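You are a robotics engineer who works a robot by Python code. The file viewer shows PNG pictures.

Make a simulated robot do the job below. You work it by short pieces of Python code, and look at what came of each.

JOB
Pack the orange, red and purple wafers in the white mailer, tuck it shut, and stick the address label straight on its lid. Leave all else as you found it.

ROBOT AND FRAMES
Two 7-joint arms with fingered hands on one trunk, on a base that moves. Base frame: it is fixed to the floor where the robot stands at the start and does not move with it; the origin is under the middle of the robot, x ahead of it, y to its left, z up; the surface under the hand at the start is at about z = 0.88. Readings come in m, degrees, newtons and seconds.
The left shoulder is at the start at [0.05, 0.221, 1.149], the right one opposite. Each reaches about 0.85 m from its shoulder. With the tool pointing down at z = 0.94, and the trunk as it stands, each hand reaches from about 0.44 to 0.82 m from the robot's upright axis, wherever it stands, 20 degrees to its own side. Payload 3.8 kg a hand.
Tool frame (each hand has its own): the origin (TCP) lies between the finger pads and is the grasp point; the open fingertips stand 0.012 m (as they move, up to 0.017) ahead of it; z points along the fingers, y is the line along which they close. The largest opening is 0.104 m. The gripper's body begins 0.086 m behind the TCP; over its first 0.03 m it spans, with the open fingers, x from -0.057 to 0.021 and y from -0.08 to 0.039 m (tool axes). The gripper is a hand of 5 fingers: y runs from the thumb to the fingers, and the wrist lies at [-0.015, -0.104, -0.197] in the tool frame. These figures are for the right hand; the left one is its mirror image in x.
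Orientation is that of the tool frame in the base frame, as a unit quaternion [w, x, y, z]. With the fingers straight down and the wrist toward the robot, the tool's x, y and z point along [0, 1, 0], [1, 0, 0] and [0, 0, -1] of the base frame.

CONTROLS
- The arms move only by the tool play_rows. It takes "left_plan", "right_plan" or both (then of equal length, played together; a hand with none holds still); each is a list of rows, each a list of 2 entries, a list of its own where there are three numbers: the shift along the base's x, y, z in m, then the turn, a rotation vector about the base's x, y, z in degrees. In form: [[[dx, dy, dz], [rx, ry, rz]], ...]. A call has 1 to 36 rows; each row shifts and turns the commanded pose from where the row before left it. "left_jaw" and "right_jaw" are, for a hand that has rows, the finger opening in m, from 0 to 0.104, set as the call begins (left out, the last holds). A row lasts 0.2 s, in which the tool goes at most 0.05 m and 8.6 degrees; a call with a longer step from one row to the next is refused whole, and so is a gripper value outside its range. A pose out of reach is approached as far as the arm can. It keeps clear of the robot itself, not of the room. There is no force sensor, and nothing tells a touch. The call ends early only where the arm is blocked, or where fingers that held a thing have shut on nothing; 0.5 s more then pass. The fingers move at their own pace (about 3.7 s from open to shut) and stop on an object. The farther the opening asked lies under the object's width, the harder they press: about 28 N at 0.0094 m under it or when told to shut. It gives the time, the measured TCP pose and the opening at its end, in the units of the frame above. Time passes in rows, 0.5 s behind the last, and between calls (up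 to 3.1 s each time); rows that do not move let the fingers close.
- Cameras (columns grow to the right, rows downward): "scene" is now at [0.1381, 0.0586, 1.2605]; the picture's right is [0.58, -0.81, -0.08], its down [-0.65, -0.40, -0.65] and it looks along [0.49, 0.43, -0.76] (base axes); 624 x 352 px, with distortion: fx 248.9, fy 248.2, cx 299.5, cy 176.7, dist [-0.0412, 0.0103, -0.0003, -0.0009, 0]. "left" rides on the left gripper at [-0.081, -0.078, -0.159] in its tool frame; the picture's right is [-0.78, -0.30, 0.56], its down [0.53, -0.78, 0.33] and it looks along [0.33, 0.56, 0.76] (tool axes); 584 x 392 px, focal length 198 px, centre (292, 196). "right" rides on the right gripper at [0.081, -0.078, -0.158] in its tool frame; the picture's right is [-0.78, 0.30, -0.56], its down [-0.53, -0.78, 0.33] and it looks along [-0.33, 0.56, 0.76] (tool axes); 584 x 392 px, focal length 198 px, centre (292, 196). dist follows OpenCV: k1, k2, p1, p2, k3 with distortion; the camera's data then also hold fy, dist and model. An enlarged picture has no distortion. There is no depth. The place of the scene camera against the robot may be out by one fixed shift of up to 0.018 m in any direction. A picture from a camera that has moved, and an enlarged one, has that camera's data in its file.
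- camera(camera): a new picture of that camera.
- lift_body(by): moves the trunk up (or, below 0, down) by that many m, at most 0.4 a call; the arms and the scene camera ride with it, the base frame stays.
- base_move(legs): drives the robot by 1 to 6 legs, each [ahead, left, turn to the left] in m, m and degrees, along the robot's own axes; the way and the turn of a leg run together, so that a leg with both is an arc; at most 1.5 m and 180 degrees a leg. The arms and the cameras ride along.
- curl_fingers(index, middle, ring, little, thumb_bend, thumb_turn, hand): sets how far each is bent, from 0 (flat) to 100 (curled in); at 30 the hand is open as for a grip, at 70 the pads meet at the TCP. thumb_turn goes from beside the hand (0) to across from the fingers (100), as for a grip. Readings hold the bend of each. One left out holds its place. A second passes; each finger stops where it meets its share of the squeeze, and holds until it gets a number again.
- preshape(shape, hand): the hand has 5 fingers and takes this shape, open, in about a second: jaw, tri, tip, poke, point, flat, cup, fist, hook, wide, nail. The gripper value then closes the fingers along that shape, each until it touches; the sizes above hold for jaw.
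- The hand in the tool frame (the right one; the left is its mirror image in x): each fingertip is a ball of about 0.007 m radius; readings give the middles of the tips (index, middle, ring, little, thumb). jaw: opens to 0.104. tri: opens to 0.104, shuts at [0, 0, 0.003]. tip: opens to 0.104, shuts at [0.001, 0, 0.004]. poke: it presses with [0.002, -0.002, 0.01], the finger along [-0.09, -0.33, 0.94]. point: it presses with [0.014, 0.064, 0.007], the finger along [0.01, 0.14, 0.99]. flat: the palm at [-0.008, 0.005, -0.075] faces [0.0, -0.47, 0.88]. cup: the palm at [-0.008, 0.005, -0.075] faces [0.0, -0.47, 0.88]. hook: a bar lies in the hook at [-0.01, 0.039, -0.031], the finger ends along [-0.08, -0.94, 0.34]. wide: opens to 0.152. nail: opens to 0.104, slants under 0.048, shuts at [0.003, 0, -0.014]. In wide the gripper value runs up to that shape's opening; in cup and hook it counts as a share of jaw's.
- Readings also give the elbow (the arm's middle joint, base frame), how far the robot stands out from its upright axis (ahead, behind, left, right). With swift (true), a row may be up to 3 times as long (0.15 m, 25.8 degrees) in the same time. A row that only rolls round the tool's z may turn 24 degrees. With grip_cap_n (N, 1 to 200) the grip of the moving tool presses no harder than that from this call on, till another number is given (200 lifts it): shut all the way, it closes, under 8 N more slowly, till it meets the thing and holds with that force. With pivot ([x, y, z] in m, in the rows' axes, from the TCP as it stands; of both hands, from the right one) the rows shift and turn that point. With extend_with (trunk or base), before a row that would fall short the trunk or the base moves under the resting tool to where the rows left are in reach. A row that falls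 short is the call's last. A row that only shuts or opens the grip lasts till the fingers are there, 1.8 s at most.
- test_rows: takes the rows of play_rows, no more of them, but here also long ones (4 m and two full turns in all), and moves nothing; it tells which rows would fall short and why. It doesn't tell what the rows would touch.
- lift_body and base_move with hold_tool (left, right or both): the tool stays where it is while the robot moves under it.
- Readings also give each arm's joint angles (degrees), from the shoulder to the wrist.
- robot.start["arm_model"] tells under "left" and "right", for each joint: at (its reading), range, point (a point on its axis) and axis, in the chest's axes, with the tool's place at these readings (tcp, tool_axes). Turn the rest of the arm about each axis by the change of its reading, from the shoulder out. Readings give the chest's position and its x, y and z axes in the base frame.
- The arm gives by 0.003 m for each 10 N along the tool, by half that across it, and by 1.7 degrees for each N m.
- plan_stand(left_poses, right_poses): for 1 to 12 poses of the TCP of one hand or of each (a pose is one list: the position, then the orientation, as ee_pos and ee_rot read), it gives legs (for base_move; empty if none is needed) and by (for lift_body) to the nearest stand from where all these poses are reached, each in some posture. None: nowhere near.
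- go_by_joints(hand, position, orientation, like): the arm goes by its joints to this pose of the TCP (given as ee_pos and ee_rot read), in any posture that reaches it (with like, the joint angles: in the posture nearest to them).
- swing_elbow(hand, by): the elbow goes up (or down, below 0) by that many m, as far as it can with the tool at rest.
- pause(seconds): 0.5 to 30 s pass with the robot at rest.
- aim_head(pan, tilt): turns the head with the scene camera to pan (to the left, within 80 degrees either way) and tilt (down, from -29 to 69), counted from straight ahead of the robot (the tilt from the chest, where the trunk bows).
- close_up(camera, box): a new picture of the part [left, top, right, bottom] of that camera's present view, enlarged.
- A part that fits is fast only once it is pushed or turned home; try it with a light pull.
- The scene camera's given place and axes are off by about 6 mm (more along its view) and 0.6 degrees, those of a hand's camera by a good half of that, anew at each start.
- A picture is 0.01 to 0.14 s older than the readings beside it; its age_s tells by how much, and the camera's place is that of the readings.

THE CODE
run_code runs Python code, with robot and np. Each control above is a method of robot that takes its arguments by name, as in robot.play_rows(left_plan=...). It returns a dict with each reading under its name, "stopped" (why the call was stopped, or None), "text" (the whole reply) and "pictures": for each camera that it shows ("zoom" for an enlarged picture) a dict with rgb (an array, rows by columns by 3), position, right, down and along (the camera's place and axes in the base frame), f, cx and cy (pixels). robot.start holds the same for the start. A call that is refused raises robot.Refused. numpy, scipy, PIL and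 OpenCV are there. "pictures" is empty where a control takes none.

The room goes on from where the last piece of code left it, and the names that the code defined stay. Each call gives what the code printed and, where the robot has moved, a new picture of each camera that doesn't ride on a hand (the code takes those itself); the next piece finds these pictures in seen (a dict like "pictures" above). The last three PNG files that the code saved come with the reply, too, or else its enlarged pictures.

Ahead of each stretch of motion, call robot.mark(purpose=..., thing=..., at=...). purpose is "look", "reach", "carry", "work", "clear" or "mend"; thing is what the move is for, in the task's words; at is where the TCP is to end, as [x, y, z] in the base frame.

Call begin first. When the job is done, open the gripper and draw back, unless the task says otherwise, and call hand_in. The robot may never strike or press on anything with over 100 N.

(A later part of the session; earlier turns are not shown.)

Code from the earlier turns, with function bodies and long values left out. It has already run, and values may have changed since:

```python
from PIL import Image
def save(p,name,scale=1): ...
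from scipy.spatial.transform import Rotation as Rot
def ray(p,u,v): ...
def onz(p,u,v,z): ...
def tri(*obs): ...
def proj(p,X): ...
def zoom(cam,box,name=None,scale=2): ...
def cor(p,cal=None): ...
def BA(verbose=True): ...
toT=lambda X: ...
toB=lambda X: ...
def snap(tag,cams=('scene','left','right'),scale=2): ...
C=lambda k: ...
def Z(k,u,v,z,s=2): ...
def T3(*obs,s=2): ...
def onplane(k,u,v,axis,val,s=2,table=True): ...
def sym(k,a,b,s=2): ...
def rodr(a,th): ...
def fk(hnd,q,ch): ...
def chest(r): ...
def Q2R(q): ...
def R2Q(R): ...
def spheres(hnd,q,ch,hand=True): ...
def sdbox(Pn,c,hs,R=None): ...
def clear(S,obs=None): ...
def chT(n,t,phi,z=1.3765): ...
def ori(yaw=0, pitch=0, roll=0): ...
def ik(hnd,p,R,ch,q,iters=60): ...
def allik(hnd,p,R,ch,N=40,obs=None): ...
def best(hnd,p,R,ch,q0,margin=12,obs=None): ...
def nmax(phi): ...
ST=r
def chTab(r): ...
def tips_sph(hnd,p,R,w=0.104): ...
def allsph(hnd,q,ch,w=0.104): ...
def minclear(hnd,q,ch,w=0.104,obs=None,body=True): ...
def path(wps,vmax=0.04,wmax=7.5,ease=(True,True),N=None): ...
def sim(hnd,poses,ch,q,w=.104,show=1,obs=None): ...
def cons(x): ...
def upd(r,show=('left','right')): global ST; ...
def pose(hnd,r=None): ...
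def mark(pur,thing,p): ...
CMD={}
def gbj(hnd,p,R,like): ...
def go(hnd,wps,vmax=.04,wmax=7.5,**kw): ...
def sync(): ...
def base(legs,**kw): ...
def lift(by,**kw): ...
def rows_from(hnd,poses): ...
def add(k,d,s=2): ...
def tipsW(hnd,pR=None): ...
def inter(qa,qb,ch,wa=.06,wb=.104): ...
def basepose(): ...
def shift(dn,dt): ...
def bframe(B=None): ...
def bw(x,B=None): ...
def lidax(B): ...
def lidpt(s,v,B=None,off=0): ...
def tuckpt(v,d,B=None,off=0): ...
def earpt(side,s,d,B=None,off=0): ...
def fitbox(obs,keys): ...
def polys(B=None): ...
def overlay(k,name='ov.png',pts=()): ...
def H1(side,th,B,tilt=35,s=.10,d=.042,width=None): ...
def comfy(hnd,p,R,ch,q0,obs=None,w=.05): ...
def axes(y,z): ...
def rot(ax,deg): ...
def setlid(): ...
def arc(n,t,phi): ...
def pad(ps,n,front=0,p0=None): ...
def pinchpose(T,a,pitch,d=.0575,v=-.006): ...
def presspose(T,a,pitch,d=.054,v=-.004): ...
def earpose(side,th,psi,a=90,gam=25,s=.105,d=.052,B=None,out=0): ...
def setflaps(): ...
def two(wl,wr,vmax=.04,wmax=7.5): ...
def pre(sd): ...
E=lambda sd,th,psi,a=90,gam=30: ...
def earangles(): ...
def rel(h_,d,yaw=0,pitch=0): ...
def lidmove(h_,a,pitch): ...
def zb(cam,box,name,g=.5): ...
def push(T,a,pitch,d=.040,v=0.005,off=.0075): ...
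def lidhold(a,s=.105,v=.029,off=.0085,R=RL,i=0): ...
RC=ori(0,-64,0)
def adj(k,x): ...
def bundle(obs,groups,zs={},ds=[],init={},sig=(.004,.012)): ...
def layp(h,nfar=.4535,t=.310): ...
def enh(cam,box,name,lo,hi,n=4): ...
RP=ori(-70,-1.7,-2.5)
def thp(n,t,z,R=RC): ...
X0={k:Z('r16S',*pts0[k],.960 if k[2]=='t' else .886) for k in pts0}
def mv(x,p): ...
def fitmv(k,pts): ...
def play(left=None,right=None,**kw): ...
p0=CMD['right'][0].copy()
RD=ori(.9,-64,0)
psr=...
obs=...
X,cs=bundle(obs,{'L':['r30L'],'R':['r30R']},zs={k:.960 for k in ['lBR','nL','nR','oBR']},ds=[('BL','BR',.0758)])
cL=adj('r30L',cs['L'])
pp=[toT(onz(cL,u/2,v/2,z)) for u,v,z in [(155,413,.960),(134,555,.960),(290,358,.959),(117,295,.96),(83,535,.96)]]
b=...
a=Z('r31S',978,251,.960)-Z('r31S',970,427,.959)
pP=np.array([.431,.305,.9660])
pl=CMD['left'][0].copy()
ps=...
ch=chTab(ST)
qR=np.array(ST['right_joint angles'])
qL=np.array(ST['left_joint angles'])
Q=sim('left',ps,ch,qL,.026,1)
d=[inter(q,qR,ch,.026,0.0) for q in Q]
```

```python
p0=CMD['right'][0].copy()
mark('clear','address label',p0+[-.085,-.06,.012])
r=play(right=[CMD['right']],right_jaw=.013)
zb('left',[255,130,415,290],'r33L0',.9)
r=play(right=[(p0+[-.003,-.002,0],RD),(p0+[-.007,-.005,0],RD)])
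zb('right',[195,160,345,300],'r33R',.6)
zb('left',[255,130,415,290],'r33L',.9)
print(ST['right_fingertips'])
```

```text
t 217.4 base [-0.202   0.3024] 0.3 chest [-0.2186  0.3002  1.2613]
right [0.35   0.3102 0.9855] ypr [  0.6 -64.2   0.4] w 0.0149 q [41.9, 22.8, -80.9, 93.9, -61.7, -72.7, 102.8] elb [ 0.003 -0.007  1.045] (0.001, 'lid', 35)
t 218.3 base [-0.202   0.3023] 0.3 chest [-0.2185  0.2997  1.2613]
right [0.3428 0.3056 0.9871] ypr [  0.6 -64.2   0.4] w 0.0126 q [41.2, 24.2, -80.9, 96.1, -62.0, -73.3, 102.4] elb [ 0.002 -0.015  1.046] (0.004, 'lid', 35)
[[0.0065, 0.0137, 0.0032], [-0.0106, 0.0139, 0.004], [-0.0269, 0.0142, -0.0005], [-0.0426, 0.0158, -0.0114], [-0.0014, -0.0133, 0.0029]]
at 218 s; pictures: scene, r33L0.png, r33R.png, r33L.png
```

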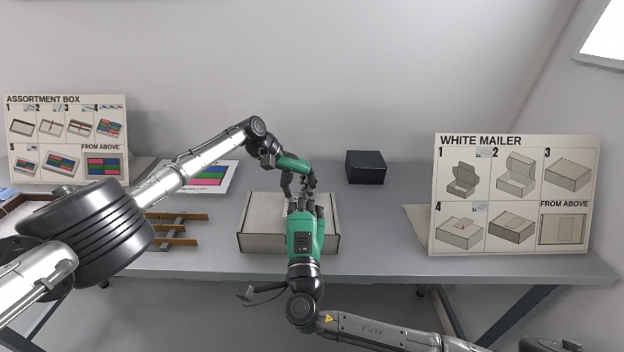

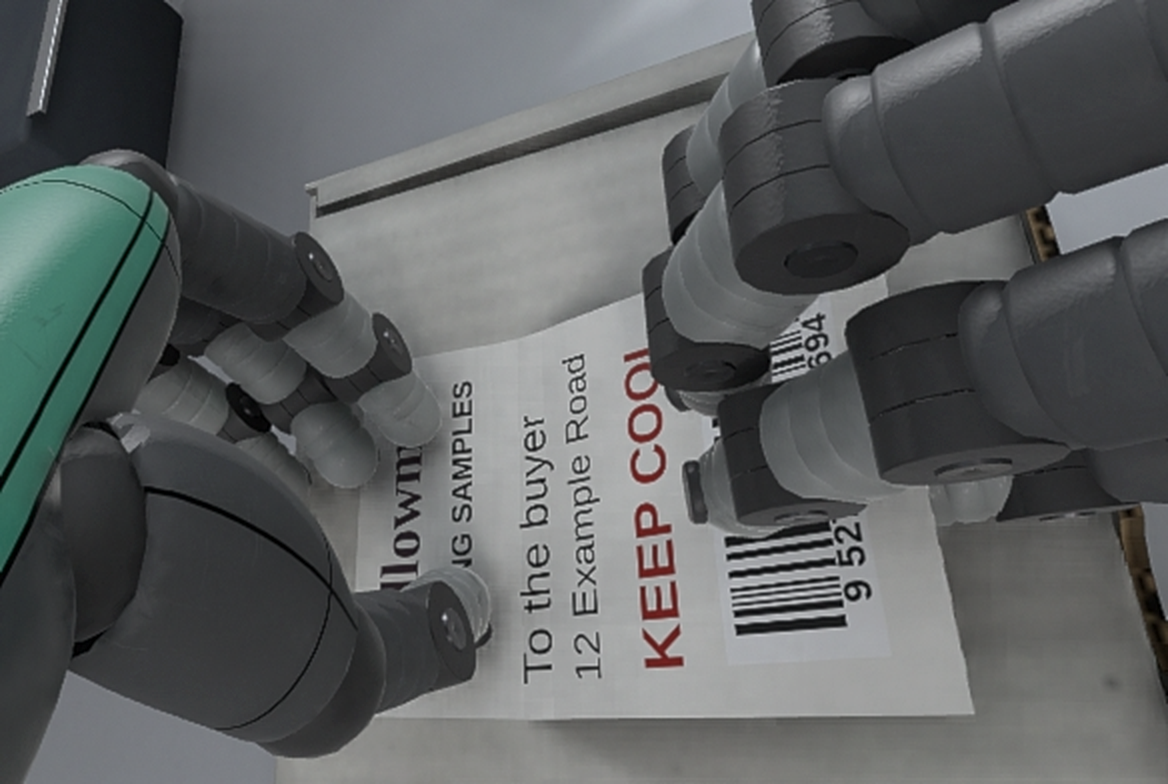

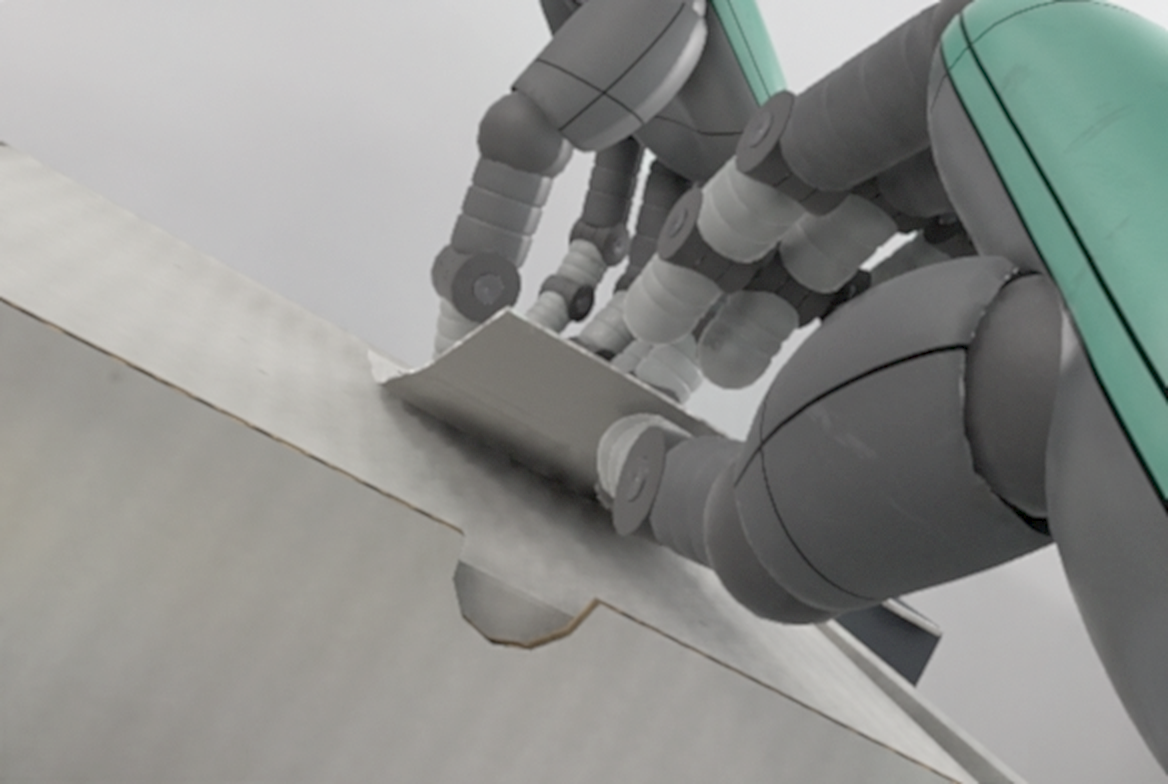

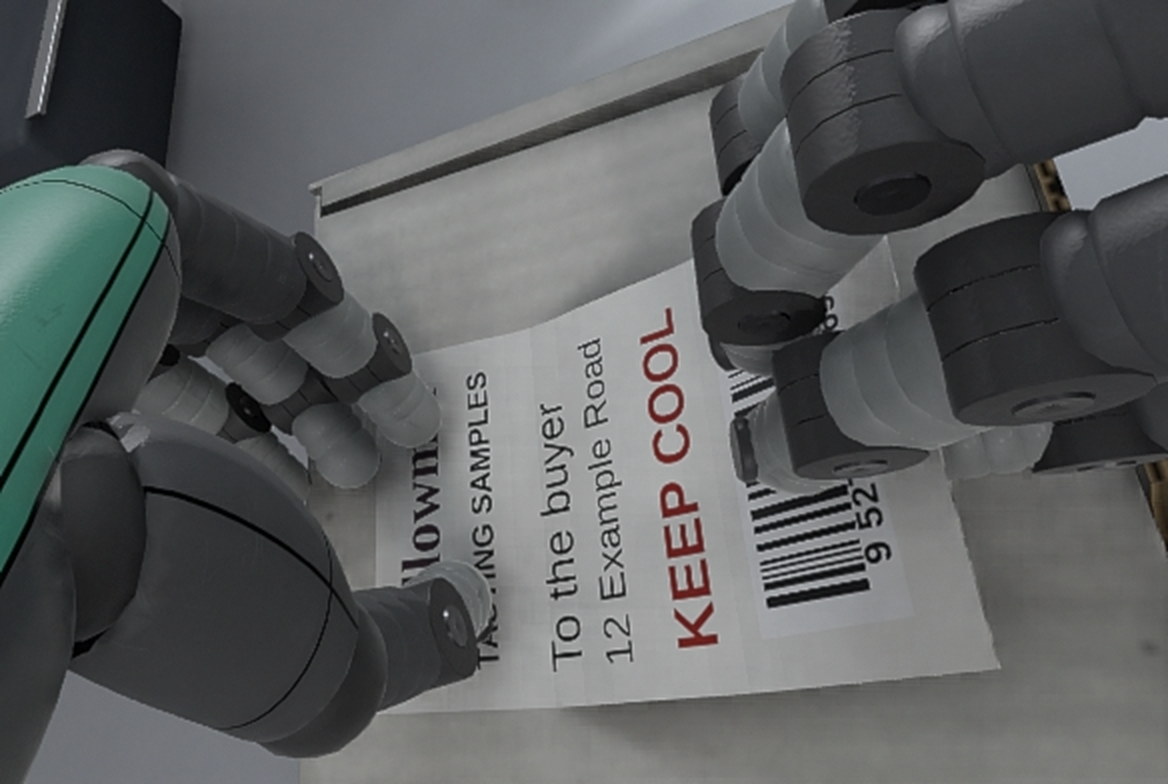

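```python
zb('scene',[228,175,348,260],'r33S',1.0)
p1=CMD['right'][0].copy();pl=CMD['left'][0]+[0,0,-.0018]
psr=[(p1,RD),(p1+[-.002,0,0],RD),(p1+[-.004,0,0],RD),(p1+[-.006,0,0],RD)]
r=play(left=[(pl,RP)]*4,right=psr)
zb('scene',[228,175,348,260],'r34S',1.0)
zb('left',[255,130,415,290],'r34L',.9)
print(ST['right_fingertips'][4],ST['left_fingertips'])
```

```text
t 219.5 base [-0.202   0.3024] 0.3 chest [-0.2196  0.3007  1.2608]
left [0.4299 0.3039 0.9676] ypr [-70.   -1.6  -2.4] w 0.0244 q [75.8, 5.1, -65.4, 32.5, 93.5, -64.0, -53.2] elb [0.103 0.522 1.187] (-0.006, 'lid', 35)
right [0.337  0.3061 0.9848] ypr [  0.4 -64.2   0.5] w 0.0132 q [40.7, 24.4, -81.1, 96.9, -62.3, -73.8, 101.9] elb [ 0.001 -0.015  1.042] (0.002, 'lid', 35)
[-0.0005, -0.0153, 0.0025] [[-0.0053, 0.0202, 0.0041], [0.0108, 0.0205, 0.0037], [0.0272, 0.0209, 0.0], [0.0418, 0.0222, -0.0115], [0.0002, -0.0198, 0.003]]
at 220 s; pictures: scene, r33S.png, r34S.png, r34L.png
```

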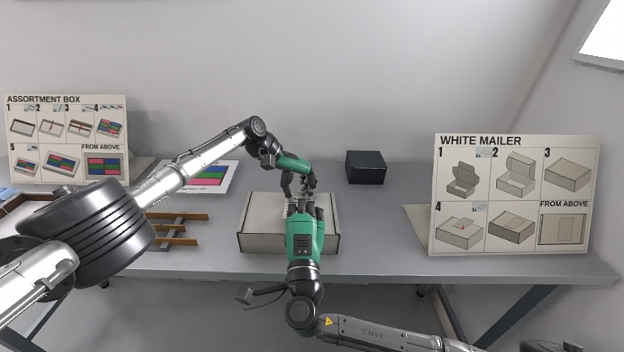

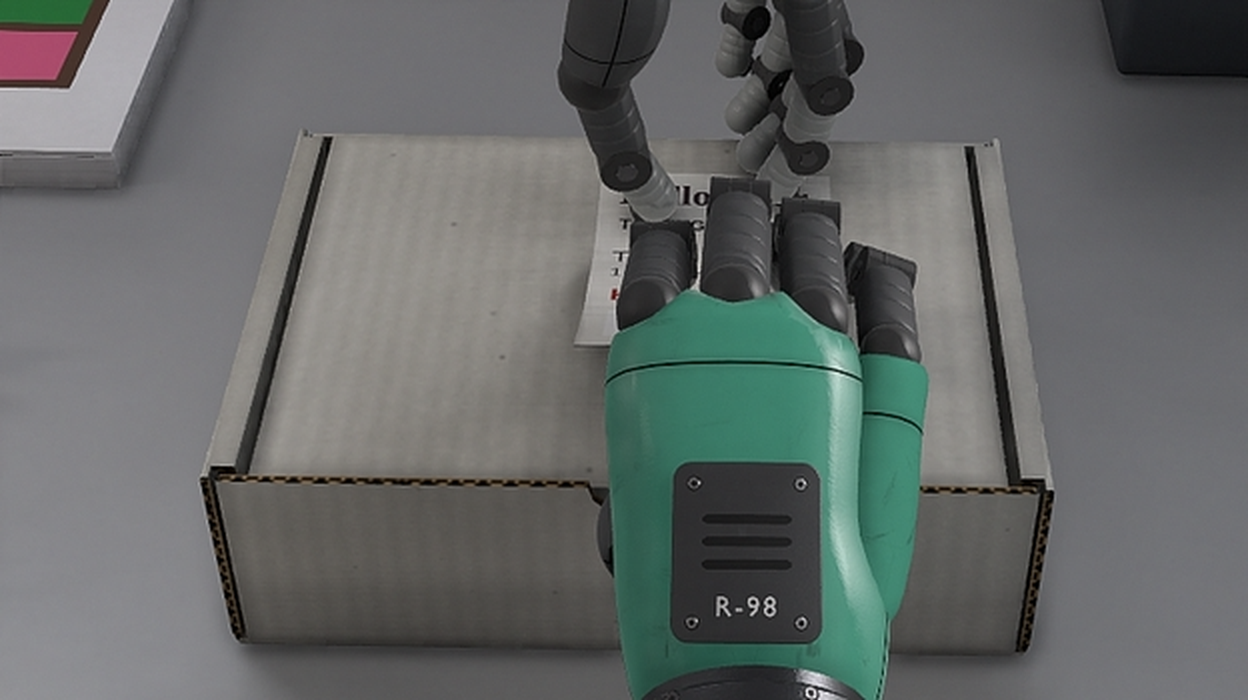

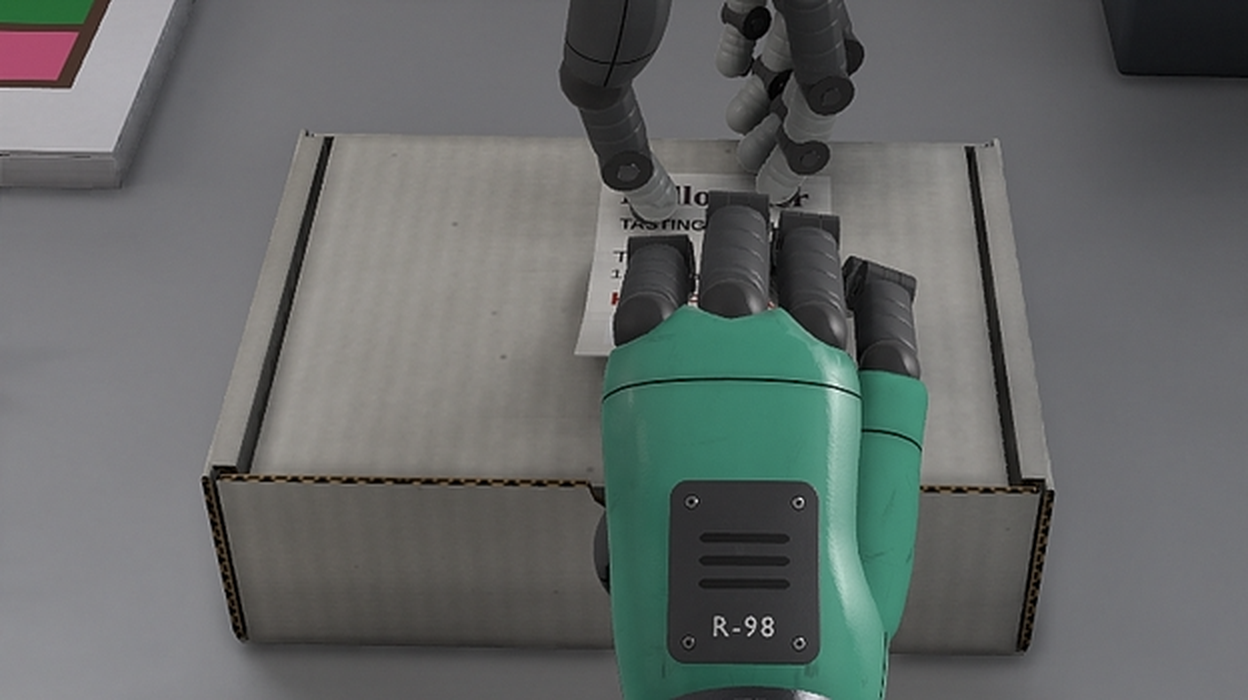

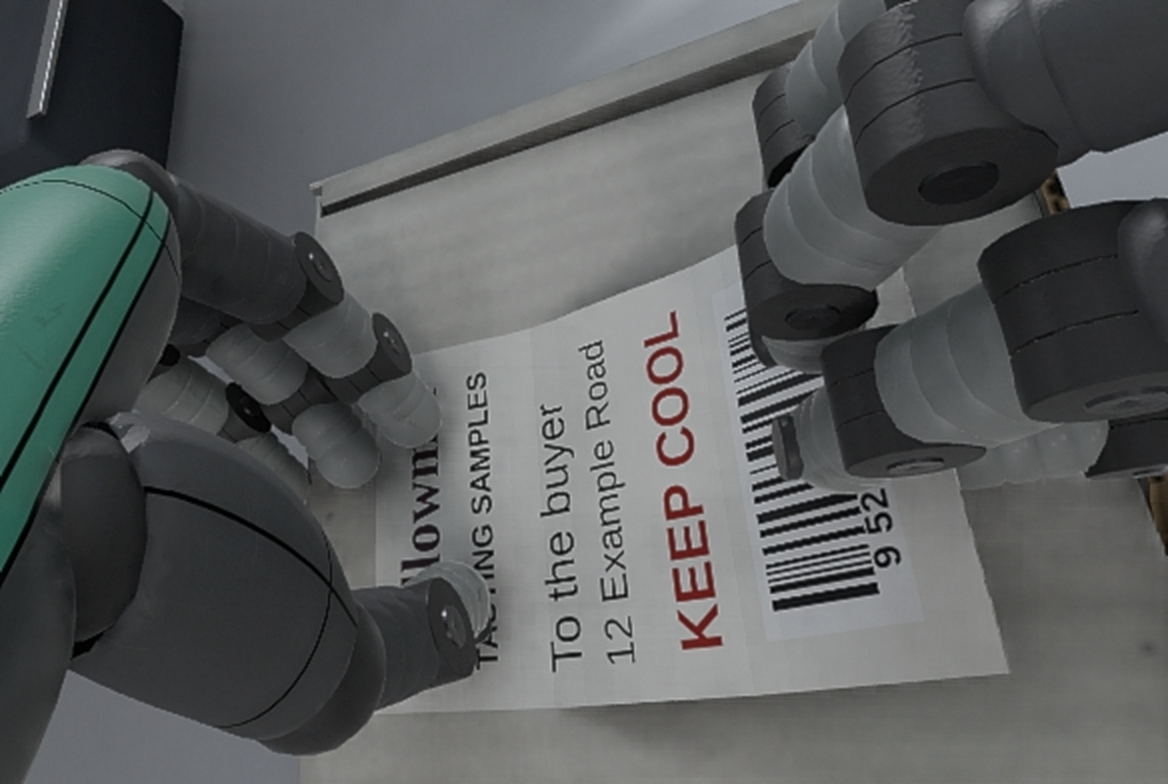

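```python
p1=CMD['right'][0].copy()
psr=[(p1+[-d,0,0],RD) for d in (.002,.004,.0065,.009,.012,.015)]
r=play(right=psr)
zb('right',[195,160,345,300],'r35R',.7)
zb('scene',[228,175,348,260],'r35S',1.0)
zb('left',[275,130,435,290],'r35L',.9)
```

```text
t 221.2 base [-0.202   0.3024] 0.3 chest [-0.2196  0.3005  1.2607]
right [0.3219 0.307  0.9859] ypr [  0.4 -64.2   0.5] w 0.0132 q [40.3, 25.4, -82.6, 99.4, -62.5, -75.9, 101.3] elb [-0.004 -0.019  1.043] (0.002, 'box', 35)
at 221 s; pictures: scene, r35R.png, r35S.png, r35L.png
```

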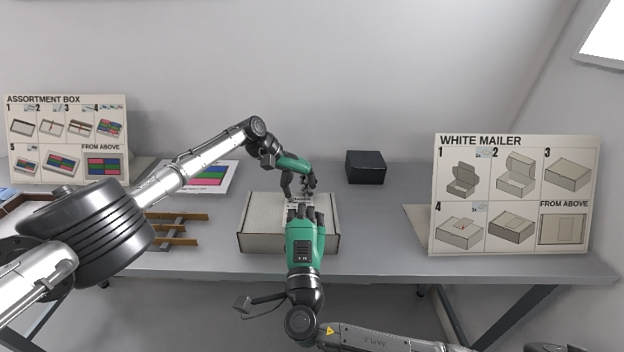

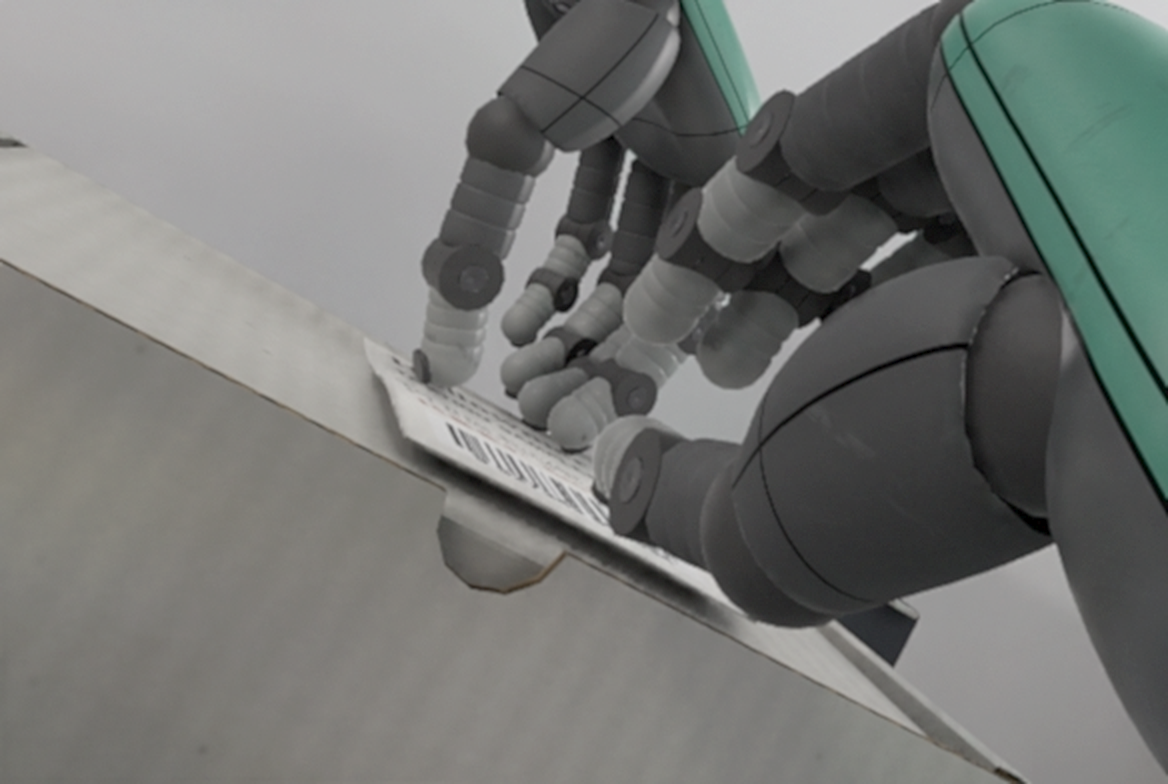

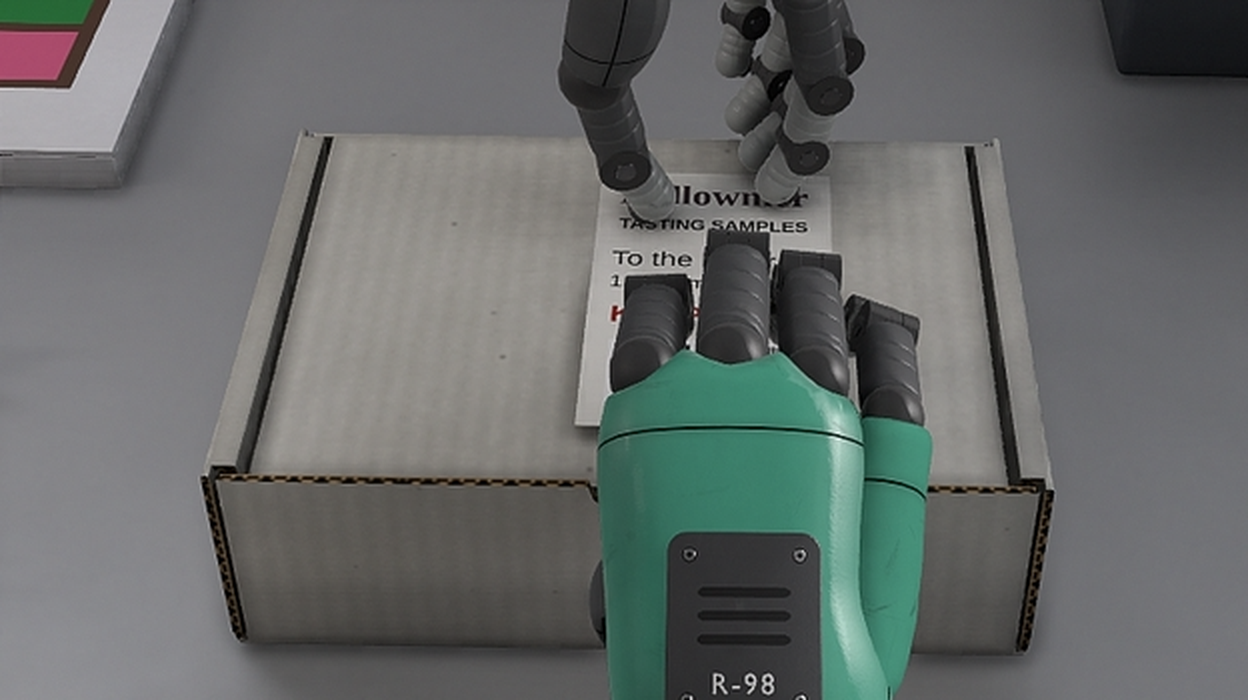

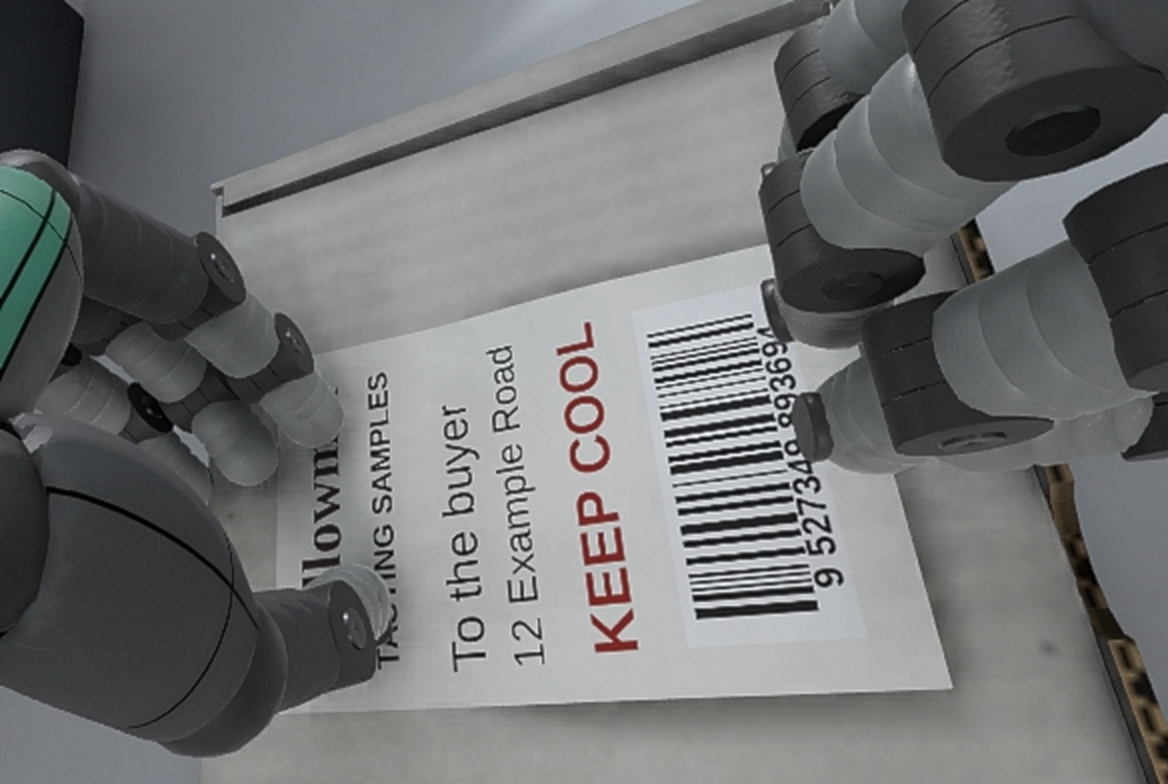

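```python
p1=CMD['right'][0].copy()
psr=path([CMD['right'],(p1+[-.025,-.008,.018],RD),(np.array([.25,.14,1.03]),ori(5,-64,0))],vmax=.035)
ch=chTab(ST);qR=np.array(ST['right_joint angles']);qL=np.array(ST['left_joint angles'])
Q=sim('right',psr,ch,qR,.03,1);print([inter(qL,q,ch,.026,0.05) for q in Q])
assert all(minclear('right',q,ch,.05)[0]>.01 for q in Q[2:])
mark('clear','address label',psr[-1][0])
r=play(right=psr,right_jaw=.06)
zb('scene',[228,175,348,260],'r36S',1.0)
zb('left',[275,105,455,290],'r36L',.9)
snap('r36',['right'])
```

```text
0 [0.312 0.304 0.996] [ 40.  27. -82. 103. -62. -77.  99.] 0.0 (0.012, 'box', 35) [-0.01 -0.02  1.04]
1 [0.293 0.293 1.008] [ 39.  30. -83. 109. -62. -79.  97.] 0.0 (0.035, 'box', 35) [-0.01 -0.04  1.05]
2 [0.275 0.268 1.018] [ 38.  36. -83. 116. -62. -79.  96.] 0.0 (0.055, 'box', 35) [-0.03 -0.07  1.06]
3 [0.263 0.238 1.024] [ 37.  44. -83. 122. -62. -78.  98.] 0.0 (0.068, 'box', 35) [-0.04 -0.1   1.07]
4 [0.255 0.206 1.028] [ 37.  51. -83. 126. -63. -76. 102.] 0.0 (0.077, 'box', 35) [-0.06 -0.13  1.09]
5 [0.251 0.174 1.029] [ 37.  59. -83. 129. -64. -74. 107.] 0.0 (0.09, 'box', 35) [-0.07 -0.15  1.12]
6 [0.25  0.151 1.03 ] [ 37.  64. -83. 130. -65. -72. 111.] 0.0 (0.103, 'box', 35) [-0.09 -0.17  1.13]
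7 [0.25 0.14 1.03] [ 37.  67. -83. 130. -65. -71. 113.] 0.0 (0.108, 'chest', 23) [-0.09 -0.18  1.14]
[0.056, 0.059, 0.078, 0.103, 0.131, 0.16, 0.18, 0.191]
t 223.2 base [-0.202   0.3024] 0.3 chest [-0.2194  0.3004  1.2609]
right [0.248  0.1398 1.0292] ypr [  4.3 -64.1   0.5] w 0.0594 q [34.5, 66.3, -81.0, 130.6, -66.2, -70.8, 113.2] elb [-0.094 -0.175  1.139] (0.105, 'chest', 23)
at 223 s; pictures: scene, r36S.png, r36L.png, r36r.png
```

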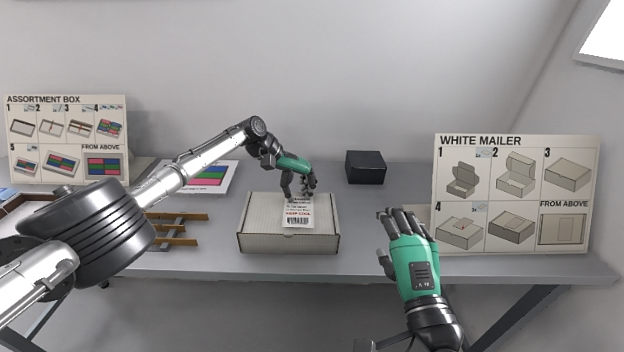

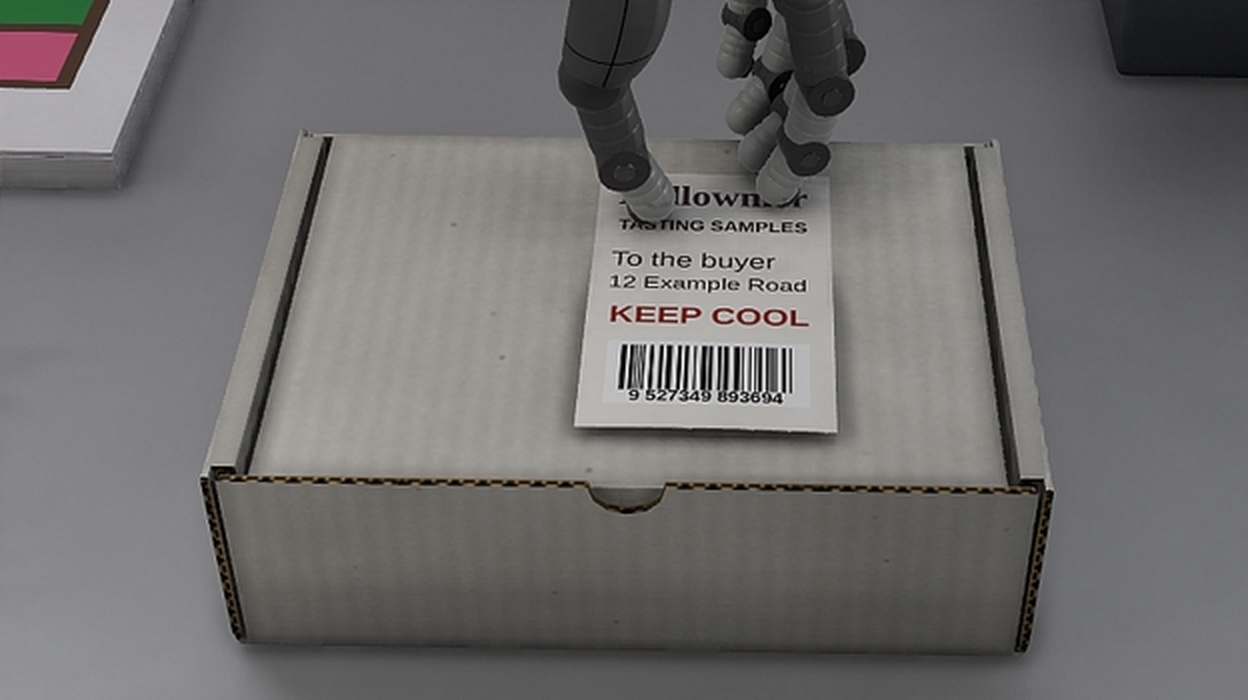

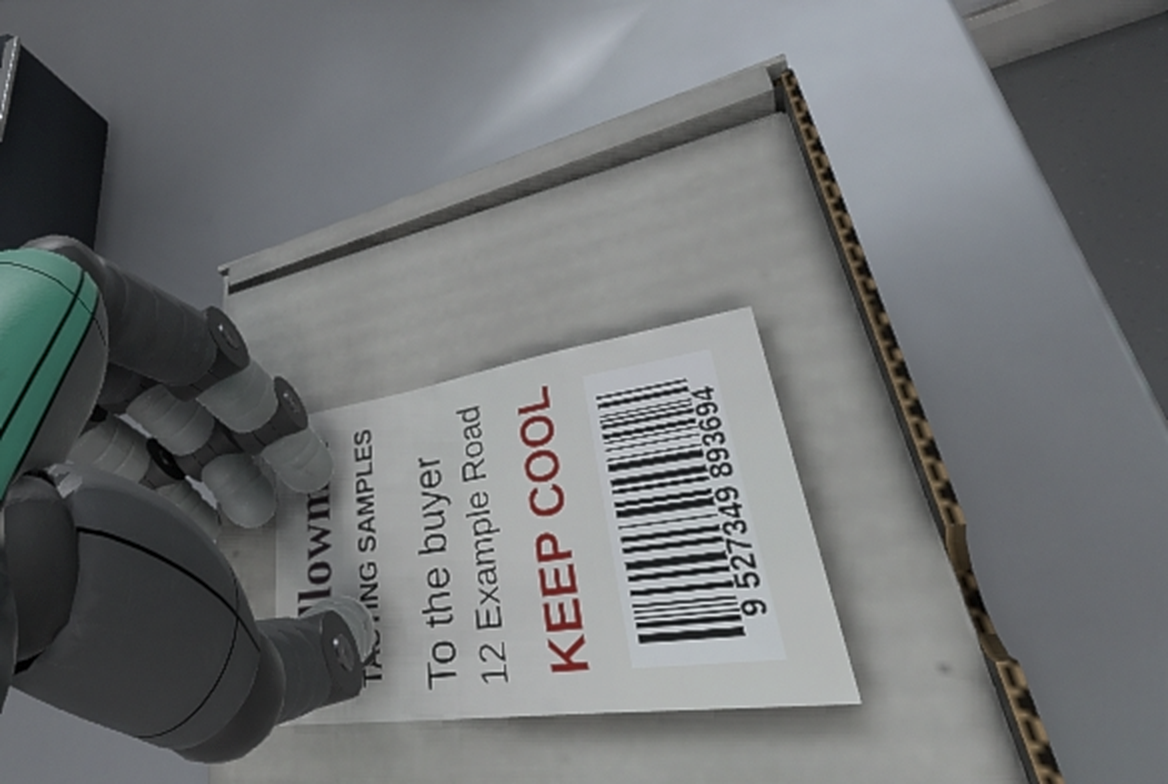

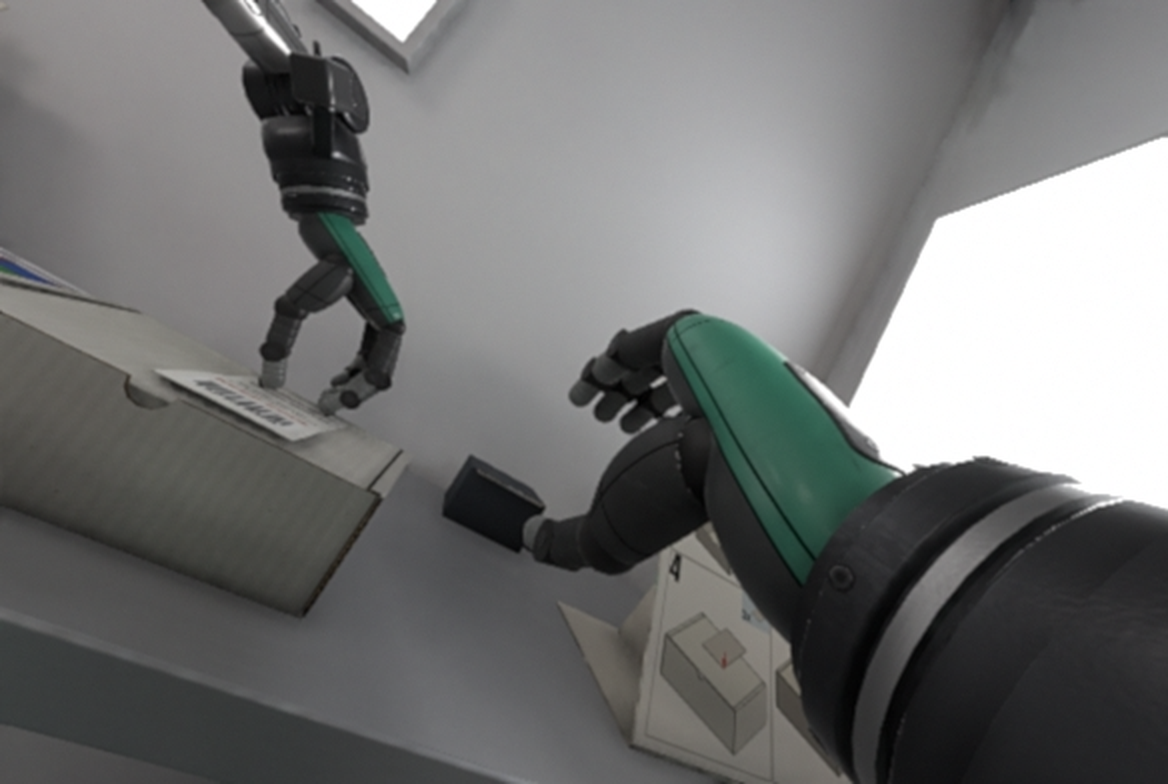

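```python
obs=dict(FL=[('r36S',574,426),('r36L',860,703)],FR=[('r36S',836,432),('r36L',750,307)],dot=[('r36S',590,470),('r36L',944,668)],
 lBR=[('r36S',964,147),('r36L',229,293)],oBR=[('r36S',998,139),('r36L',218,269)],oFR=[('r36S',1055,491),('r36L',792,68)],
 nL=[('r36S',588,487),('r36L',1017,661)],nR=[('r36S',666,489),('r36L',965,524)])
X,cs=bundle(obs,{'L':['r36L']},zs={k:.960 for k in ['lBR','nL','nR','oBR','oFR']})
cL=adj('r36L',cs['L']);o,d=ray(cL,783/2,112/2);o,d=toT(o),toT(d);print('lid FR',o+d*(X['lBR'][1]-.001-o[1])/d[1])
x=fitmv('r36S',dict(FLt=(200,478),FRt=(1055,491),BLt=(304,129),BRt=(998,139),FLb=(243,640),FRb=(1027,651)))
print({k:mv(x,X0[k]).round(4) for k in X0})
print(Z('r36S',829,176,.9595),Z('r36S',599,182,.9595),CMD['left'][0],pose('left')[0])
```

```text
rms 0.57 max 1.9
[[-0.003   0.0055  0.0017 -0.0061  0.0136  0.0037]]
FL [0.332  0.3469 0.961 ]
FR [0.3316 0.271  0.9615]
dot [0.319  0.3417 0.9571]
lBR [0.4636 0.2236 0.9602]
oBR [0.4688 0.2121 0.9597]
oFR [0.3111 0.2124 0.9598]
nL [0.3099 0.3416 0.9602]
nR [0.31   0.3195 0.96  ]
lid FR [0.315  0.2226 0.9575]
[-0.0027 -0.0014  1.1404 -0.1318] [ 0.8 -1.3 -2.4  0.7  0.2  1.1 -0.2 -0.7  0.4  1.   1.3 -0. ]
{'FLt': array([0.3116, 0.4504, 0.9596]), 'FRt': array([0.3119, 0.2116, 0.9596]), 'BLt': array([0.4664, 0.4495, 0.96  ]), 'BRt': array([0.4684, 0.212 , 0.96  ]), 'FLb': array([0.3127, 0.448 , 0.8856]), 'FRb': array([0.3146, 0.2109, 0.8857])}
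[0.4474 0.2703 0.9595] [0.4423 0.347  0.9595] [0.431  0.305  0.9642] [0.4297 0.3035 0.9675]
at 223 s; pictures: none, as the robot has not moved
```

```python
RT=Rot.from_euler('y',-1.3,degrees=True).as_matrix()@RP
def P_(n,z,t=.305):return (np.array([n,t,z]),RT)
ps=[(np.array([.431,.305,.971]),RP),P_(.422,.979),P_(.398,.979),P_(.391,.971),P_(.391,.9665),P_(.391,.9642),P_(.391,.9642),
    P_(.391,.970),P_(.382,.978),P_(.359,.978),P_(.352,.970),P_(.352,.9653),P_(.352,.9630)]
mark('work','address label',ps[-1][0])
r=play(left=ps)
print(ST['left_fingertips'])
zb('scene',[228,175,348,260],'r37S',1.0)
zb('left',[235,110,415,295],'r37L',.9)
zb('right',[40,150,215,270],'r37R',.7)
```

```text
Traceback (most recent call last):
  File "code130", line 7, in <module>
    r=play(left=ps)
  File "code115", line 6, in play
    a={h+'_plan':rows_from(h,ps) for h,ps in (('left',left),('right',right)) if ps is not None}
                 ~~~~~~~~~^^^^^^
  File "code26", line 12, in rows_from
    assert np.linalg.norm(p-p0)<.02 and np.degrees(Rot.from_matrix(R@R0.T).magnitude())<6,'stale commanded pose'
           ^^^^^^^^^^^^^^^^^^^^^^^^^^^^^^^^^^^^^^^^^^^^^^^^^^^^^^^^^^^^^^^^^^^^^^^^^^^^^^
AssertionError: stale commanded pose
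at 223 s; pictures: none, as the robot has not moved
```

```python
TH=np.radians(12.9);RT=Rot.from_euler('z',TH).as_matrix()
print(pose('left')[0],CMD['left'][0],pose('right')[0],CMD['right'][0])
assert np.linalg.norm(pose('left')[0]-CMD['left'][0])<.006
Rpress=Rot.from_euler('y',-1.3,degrees=True).as_matrix()@RP
def prs(n,z,t=.305):return (np.array([n,t,z]),Rpress)
ps=[(np.array([.431,.305,.971]),RP),prs(.422,.979),prs(.398,.979),prs(.391,.971),prs(.391,.9665),prs(.391,.9642),prs(.391,.9642),
    prs(.391,.970),prs(.382,.978),prs(.359,.978),prs(.352,.970),prs(.352,.9653),prs(.352,.9630)]
mark('work','address label',ps[-1][0])
r=play(left=ps)
print(ST['left_fingertips'])
zb('scene',[228,175,348,260],'r37S',1.0)
zb('left',[235,110,415,295],'r37L',.9)
zb('right',[40,150,215,270],'r37R',.7)
```

```text
[0.4297 0.3035 0.9675] [0.431  0.305  0.9642] [0.248  0.1398 1.0292] [0.25 0.14 1.03]
t 226.2 base [-0.2021  0.3024] 0.3 chest [-0.2203  0.3005  1.2611]
left [0.3504 0.3044 0.966 ] ypr [-69.9  -2.1  -1.3] w 0.0264 q [70.9, 26.0, -73.7, 74.0, 89.7, -56.3, -30.9] elb [0.076 0.63  1.166] (-0.007, 'lid', 35)
[[-0.0053, 0.0202, 0.0041], [0.0117, 0.0196, 0.0041], [0.0272, 0.0209, 0.0], [0.0418, 0.0222, -0.0115], [0.0003, -0.0202, 0.0024]]
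at 226 s; pictures: scene, r37S.png, r37L.png, r37R.png
```

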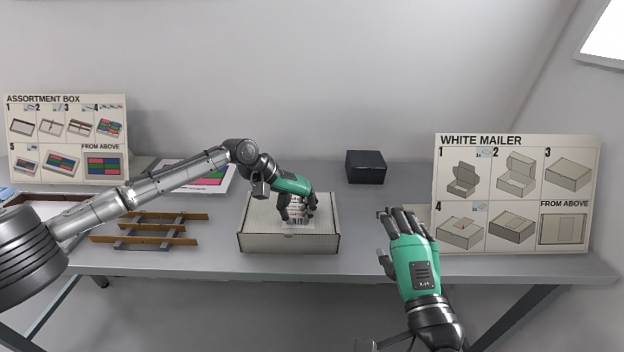

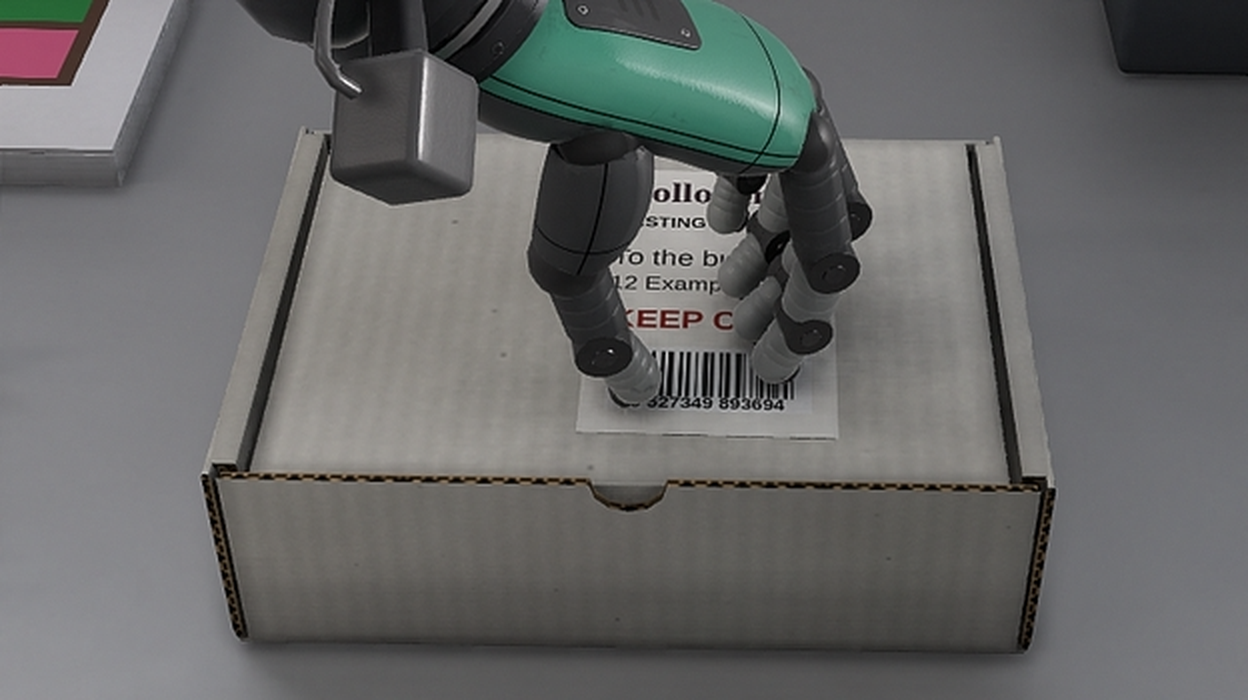

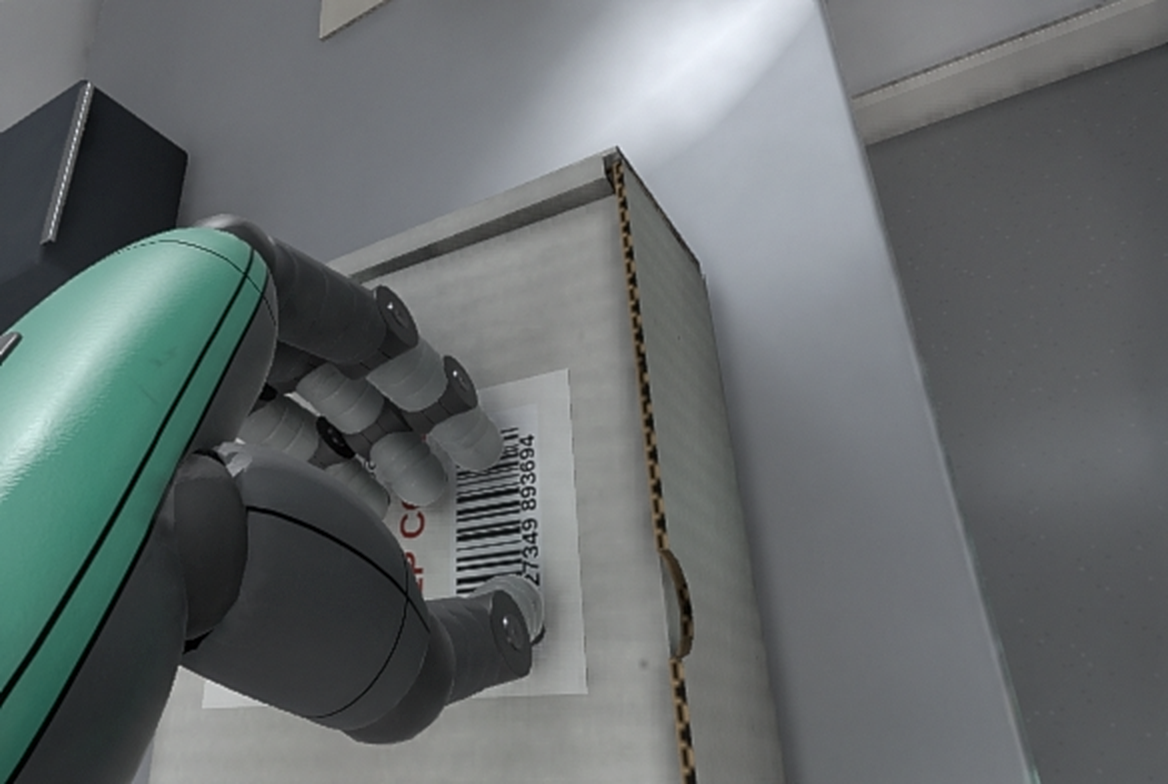

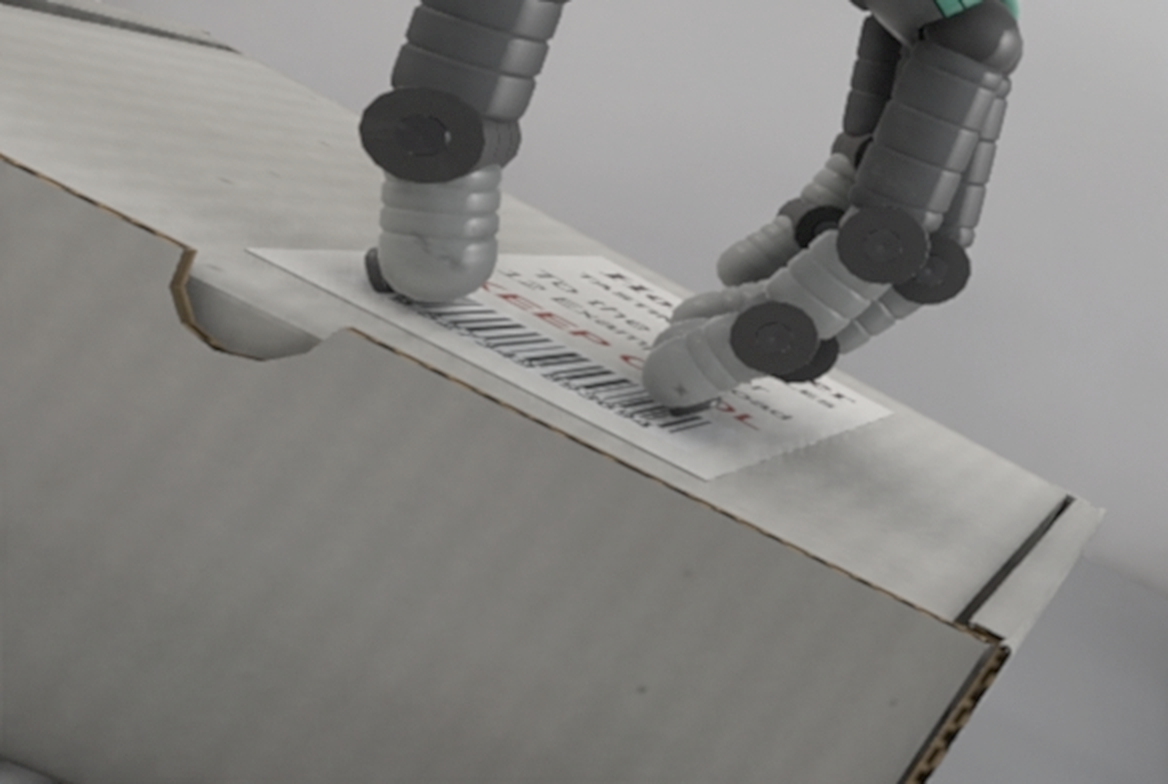

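```python
t2=.325
ps=[prs(.352,.970),prs(.351,.976,.315),prs(.350,.970,t2),prs(.350,.9653,t2),prs(.350,.9632,t2),prs(.350,.9632,t2),
    prs(.350,.9705,t2),prs(.369,.977,t2),prs(.387,.971,t2),prs(.387,.9663,t2),prs(.387,.9642,t2),prs(.387,.9642,t2),
    prs(.387,.9715,t2),prs(.406,.978,t2),prs(.424,.972,t2),prs(.424,.9675,t2),prs(.424,.9654,t2)]
mark('work','address label',ps[-1][0])
r=play(left=ps)
zb('scene',[228,175,348,260],'r38S',1.0)
zb('right',[40,150,215,270],'r38R',.7)
s0=robot.start['pictures']['scene'];Image.fromarray(s0['rgb']).resize((1248,704),Image.LANCZOS).save('r38start.png')
```

```text
t 229.9 base [-0.202   0.3024] 0.3 chest [-0.2202  0.3003  1.2611]
left [0.4226 0.3232 0.9673] ypr [-69.9  -2.1  -1.3] w 0.0264 q [74.2, 12.8, -68.0, 43.9, 94.9, -62.2, -49.9] elb [0.1   0.563 1.182] (-0.006, 'lid', 35)
at 230 s; pictures: scene, r38S.png, r38R.png, r38start.png
```

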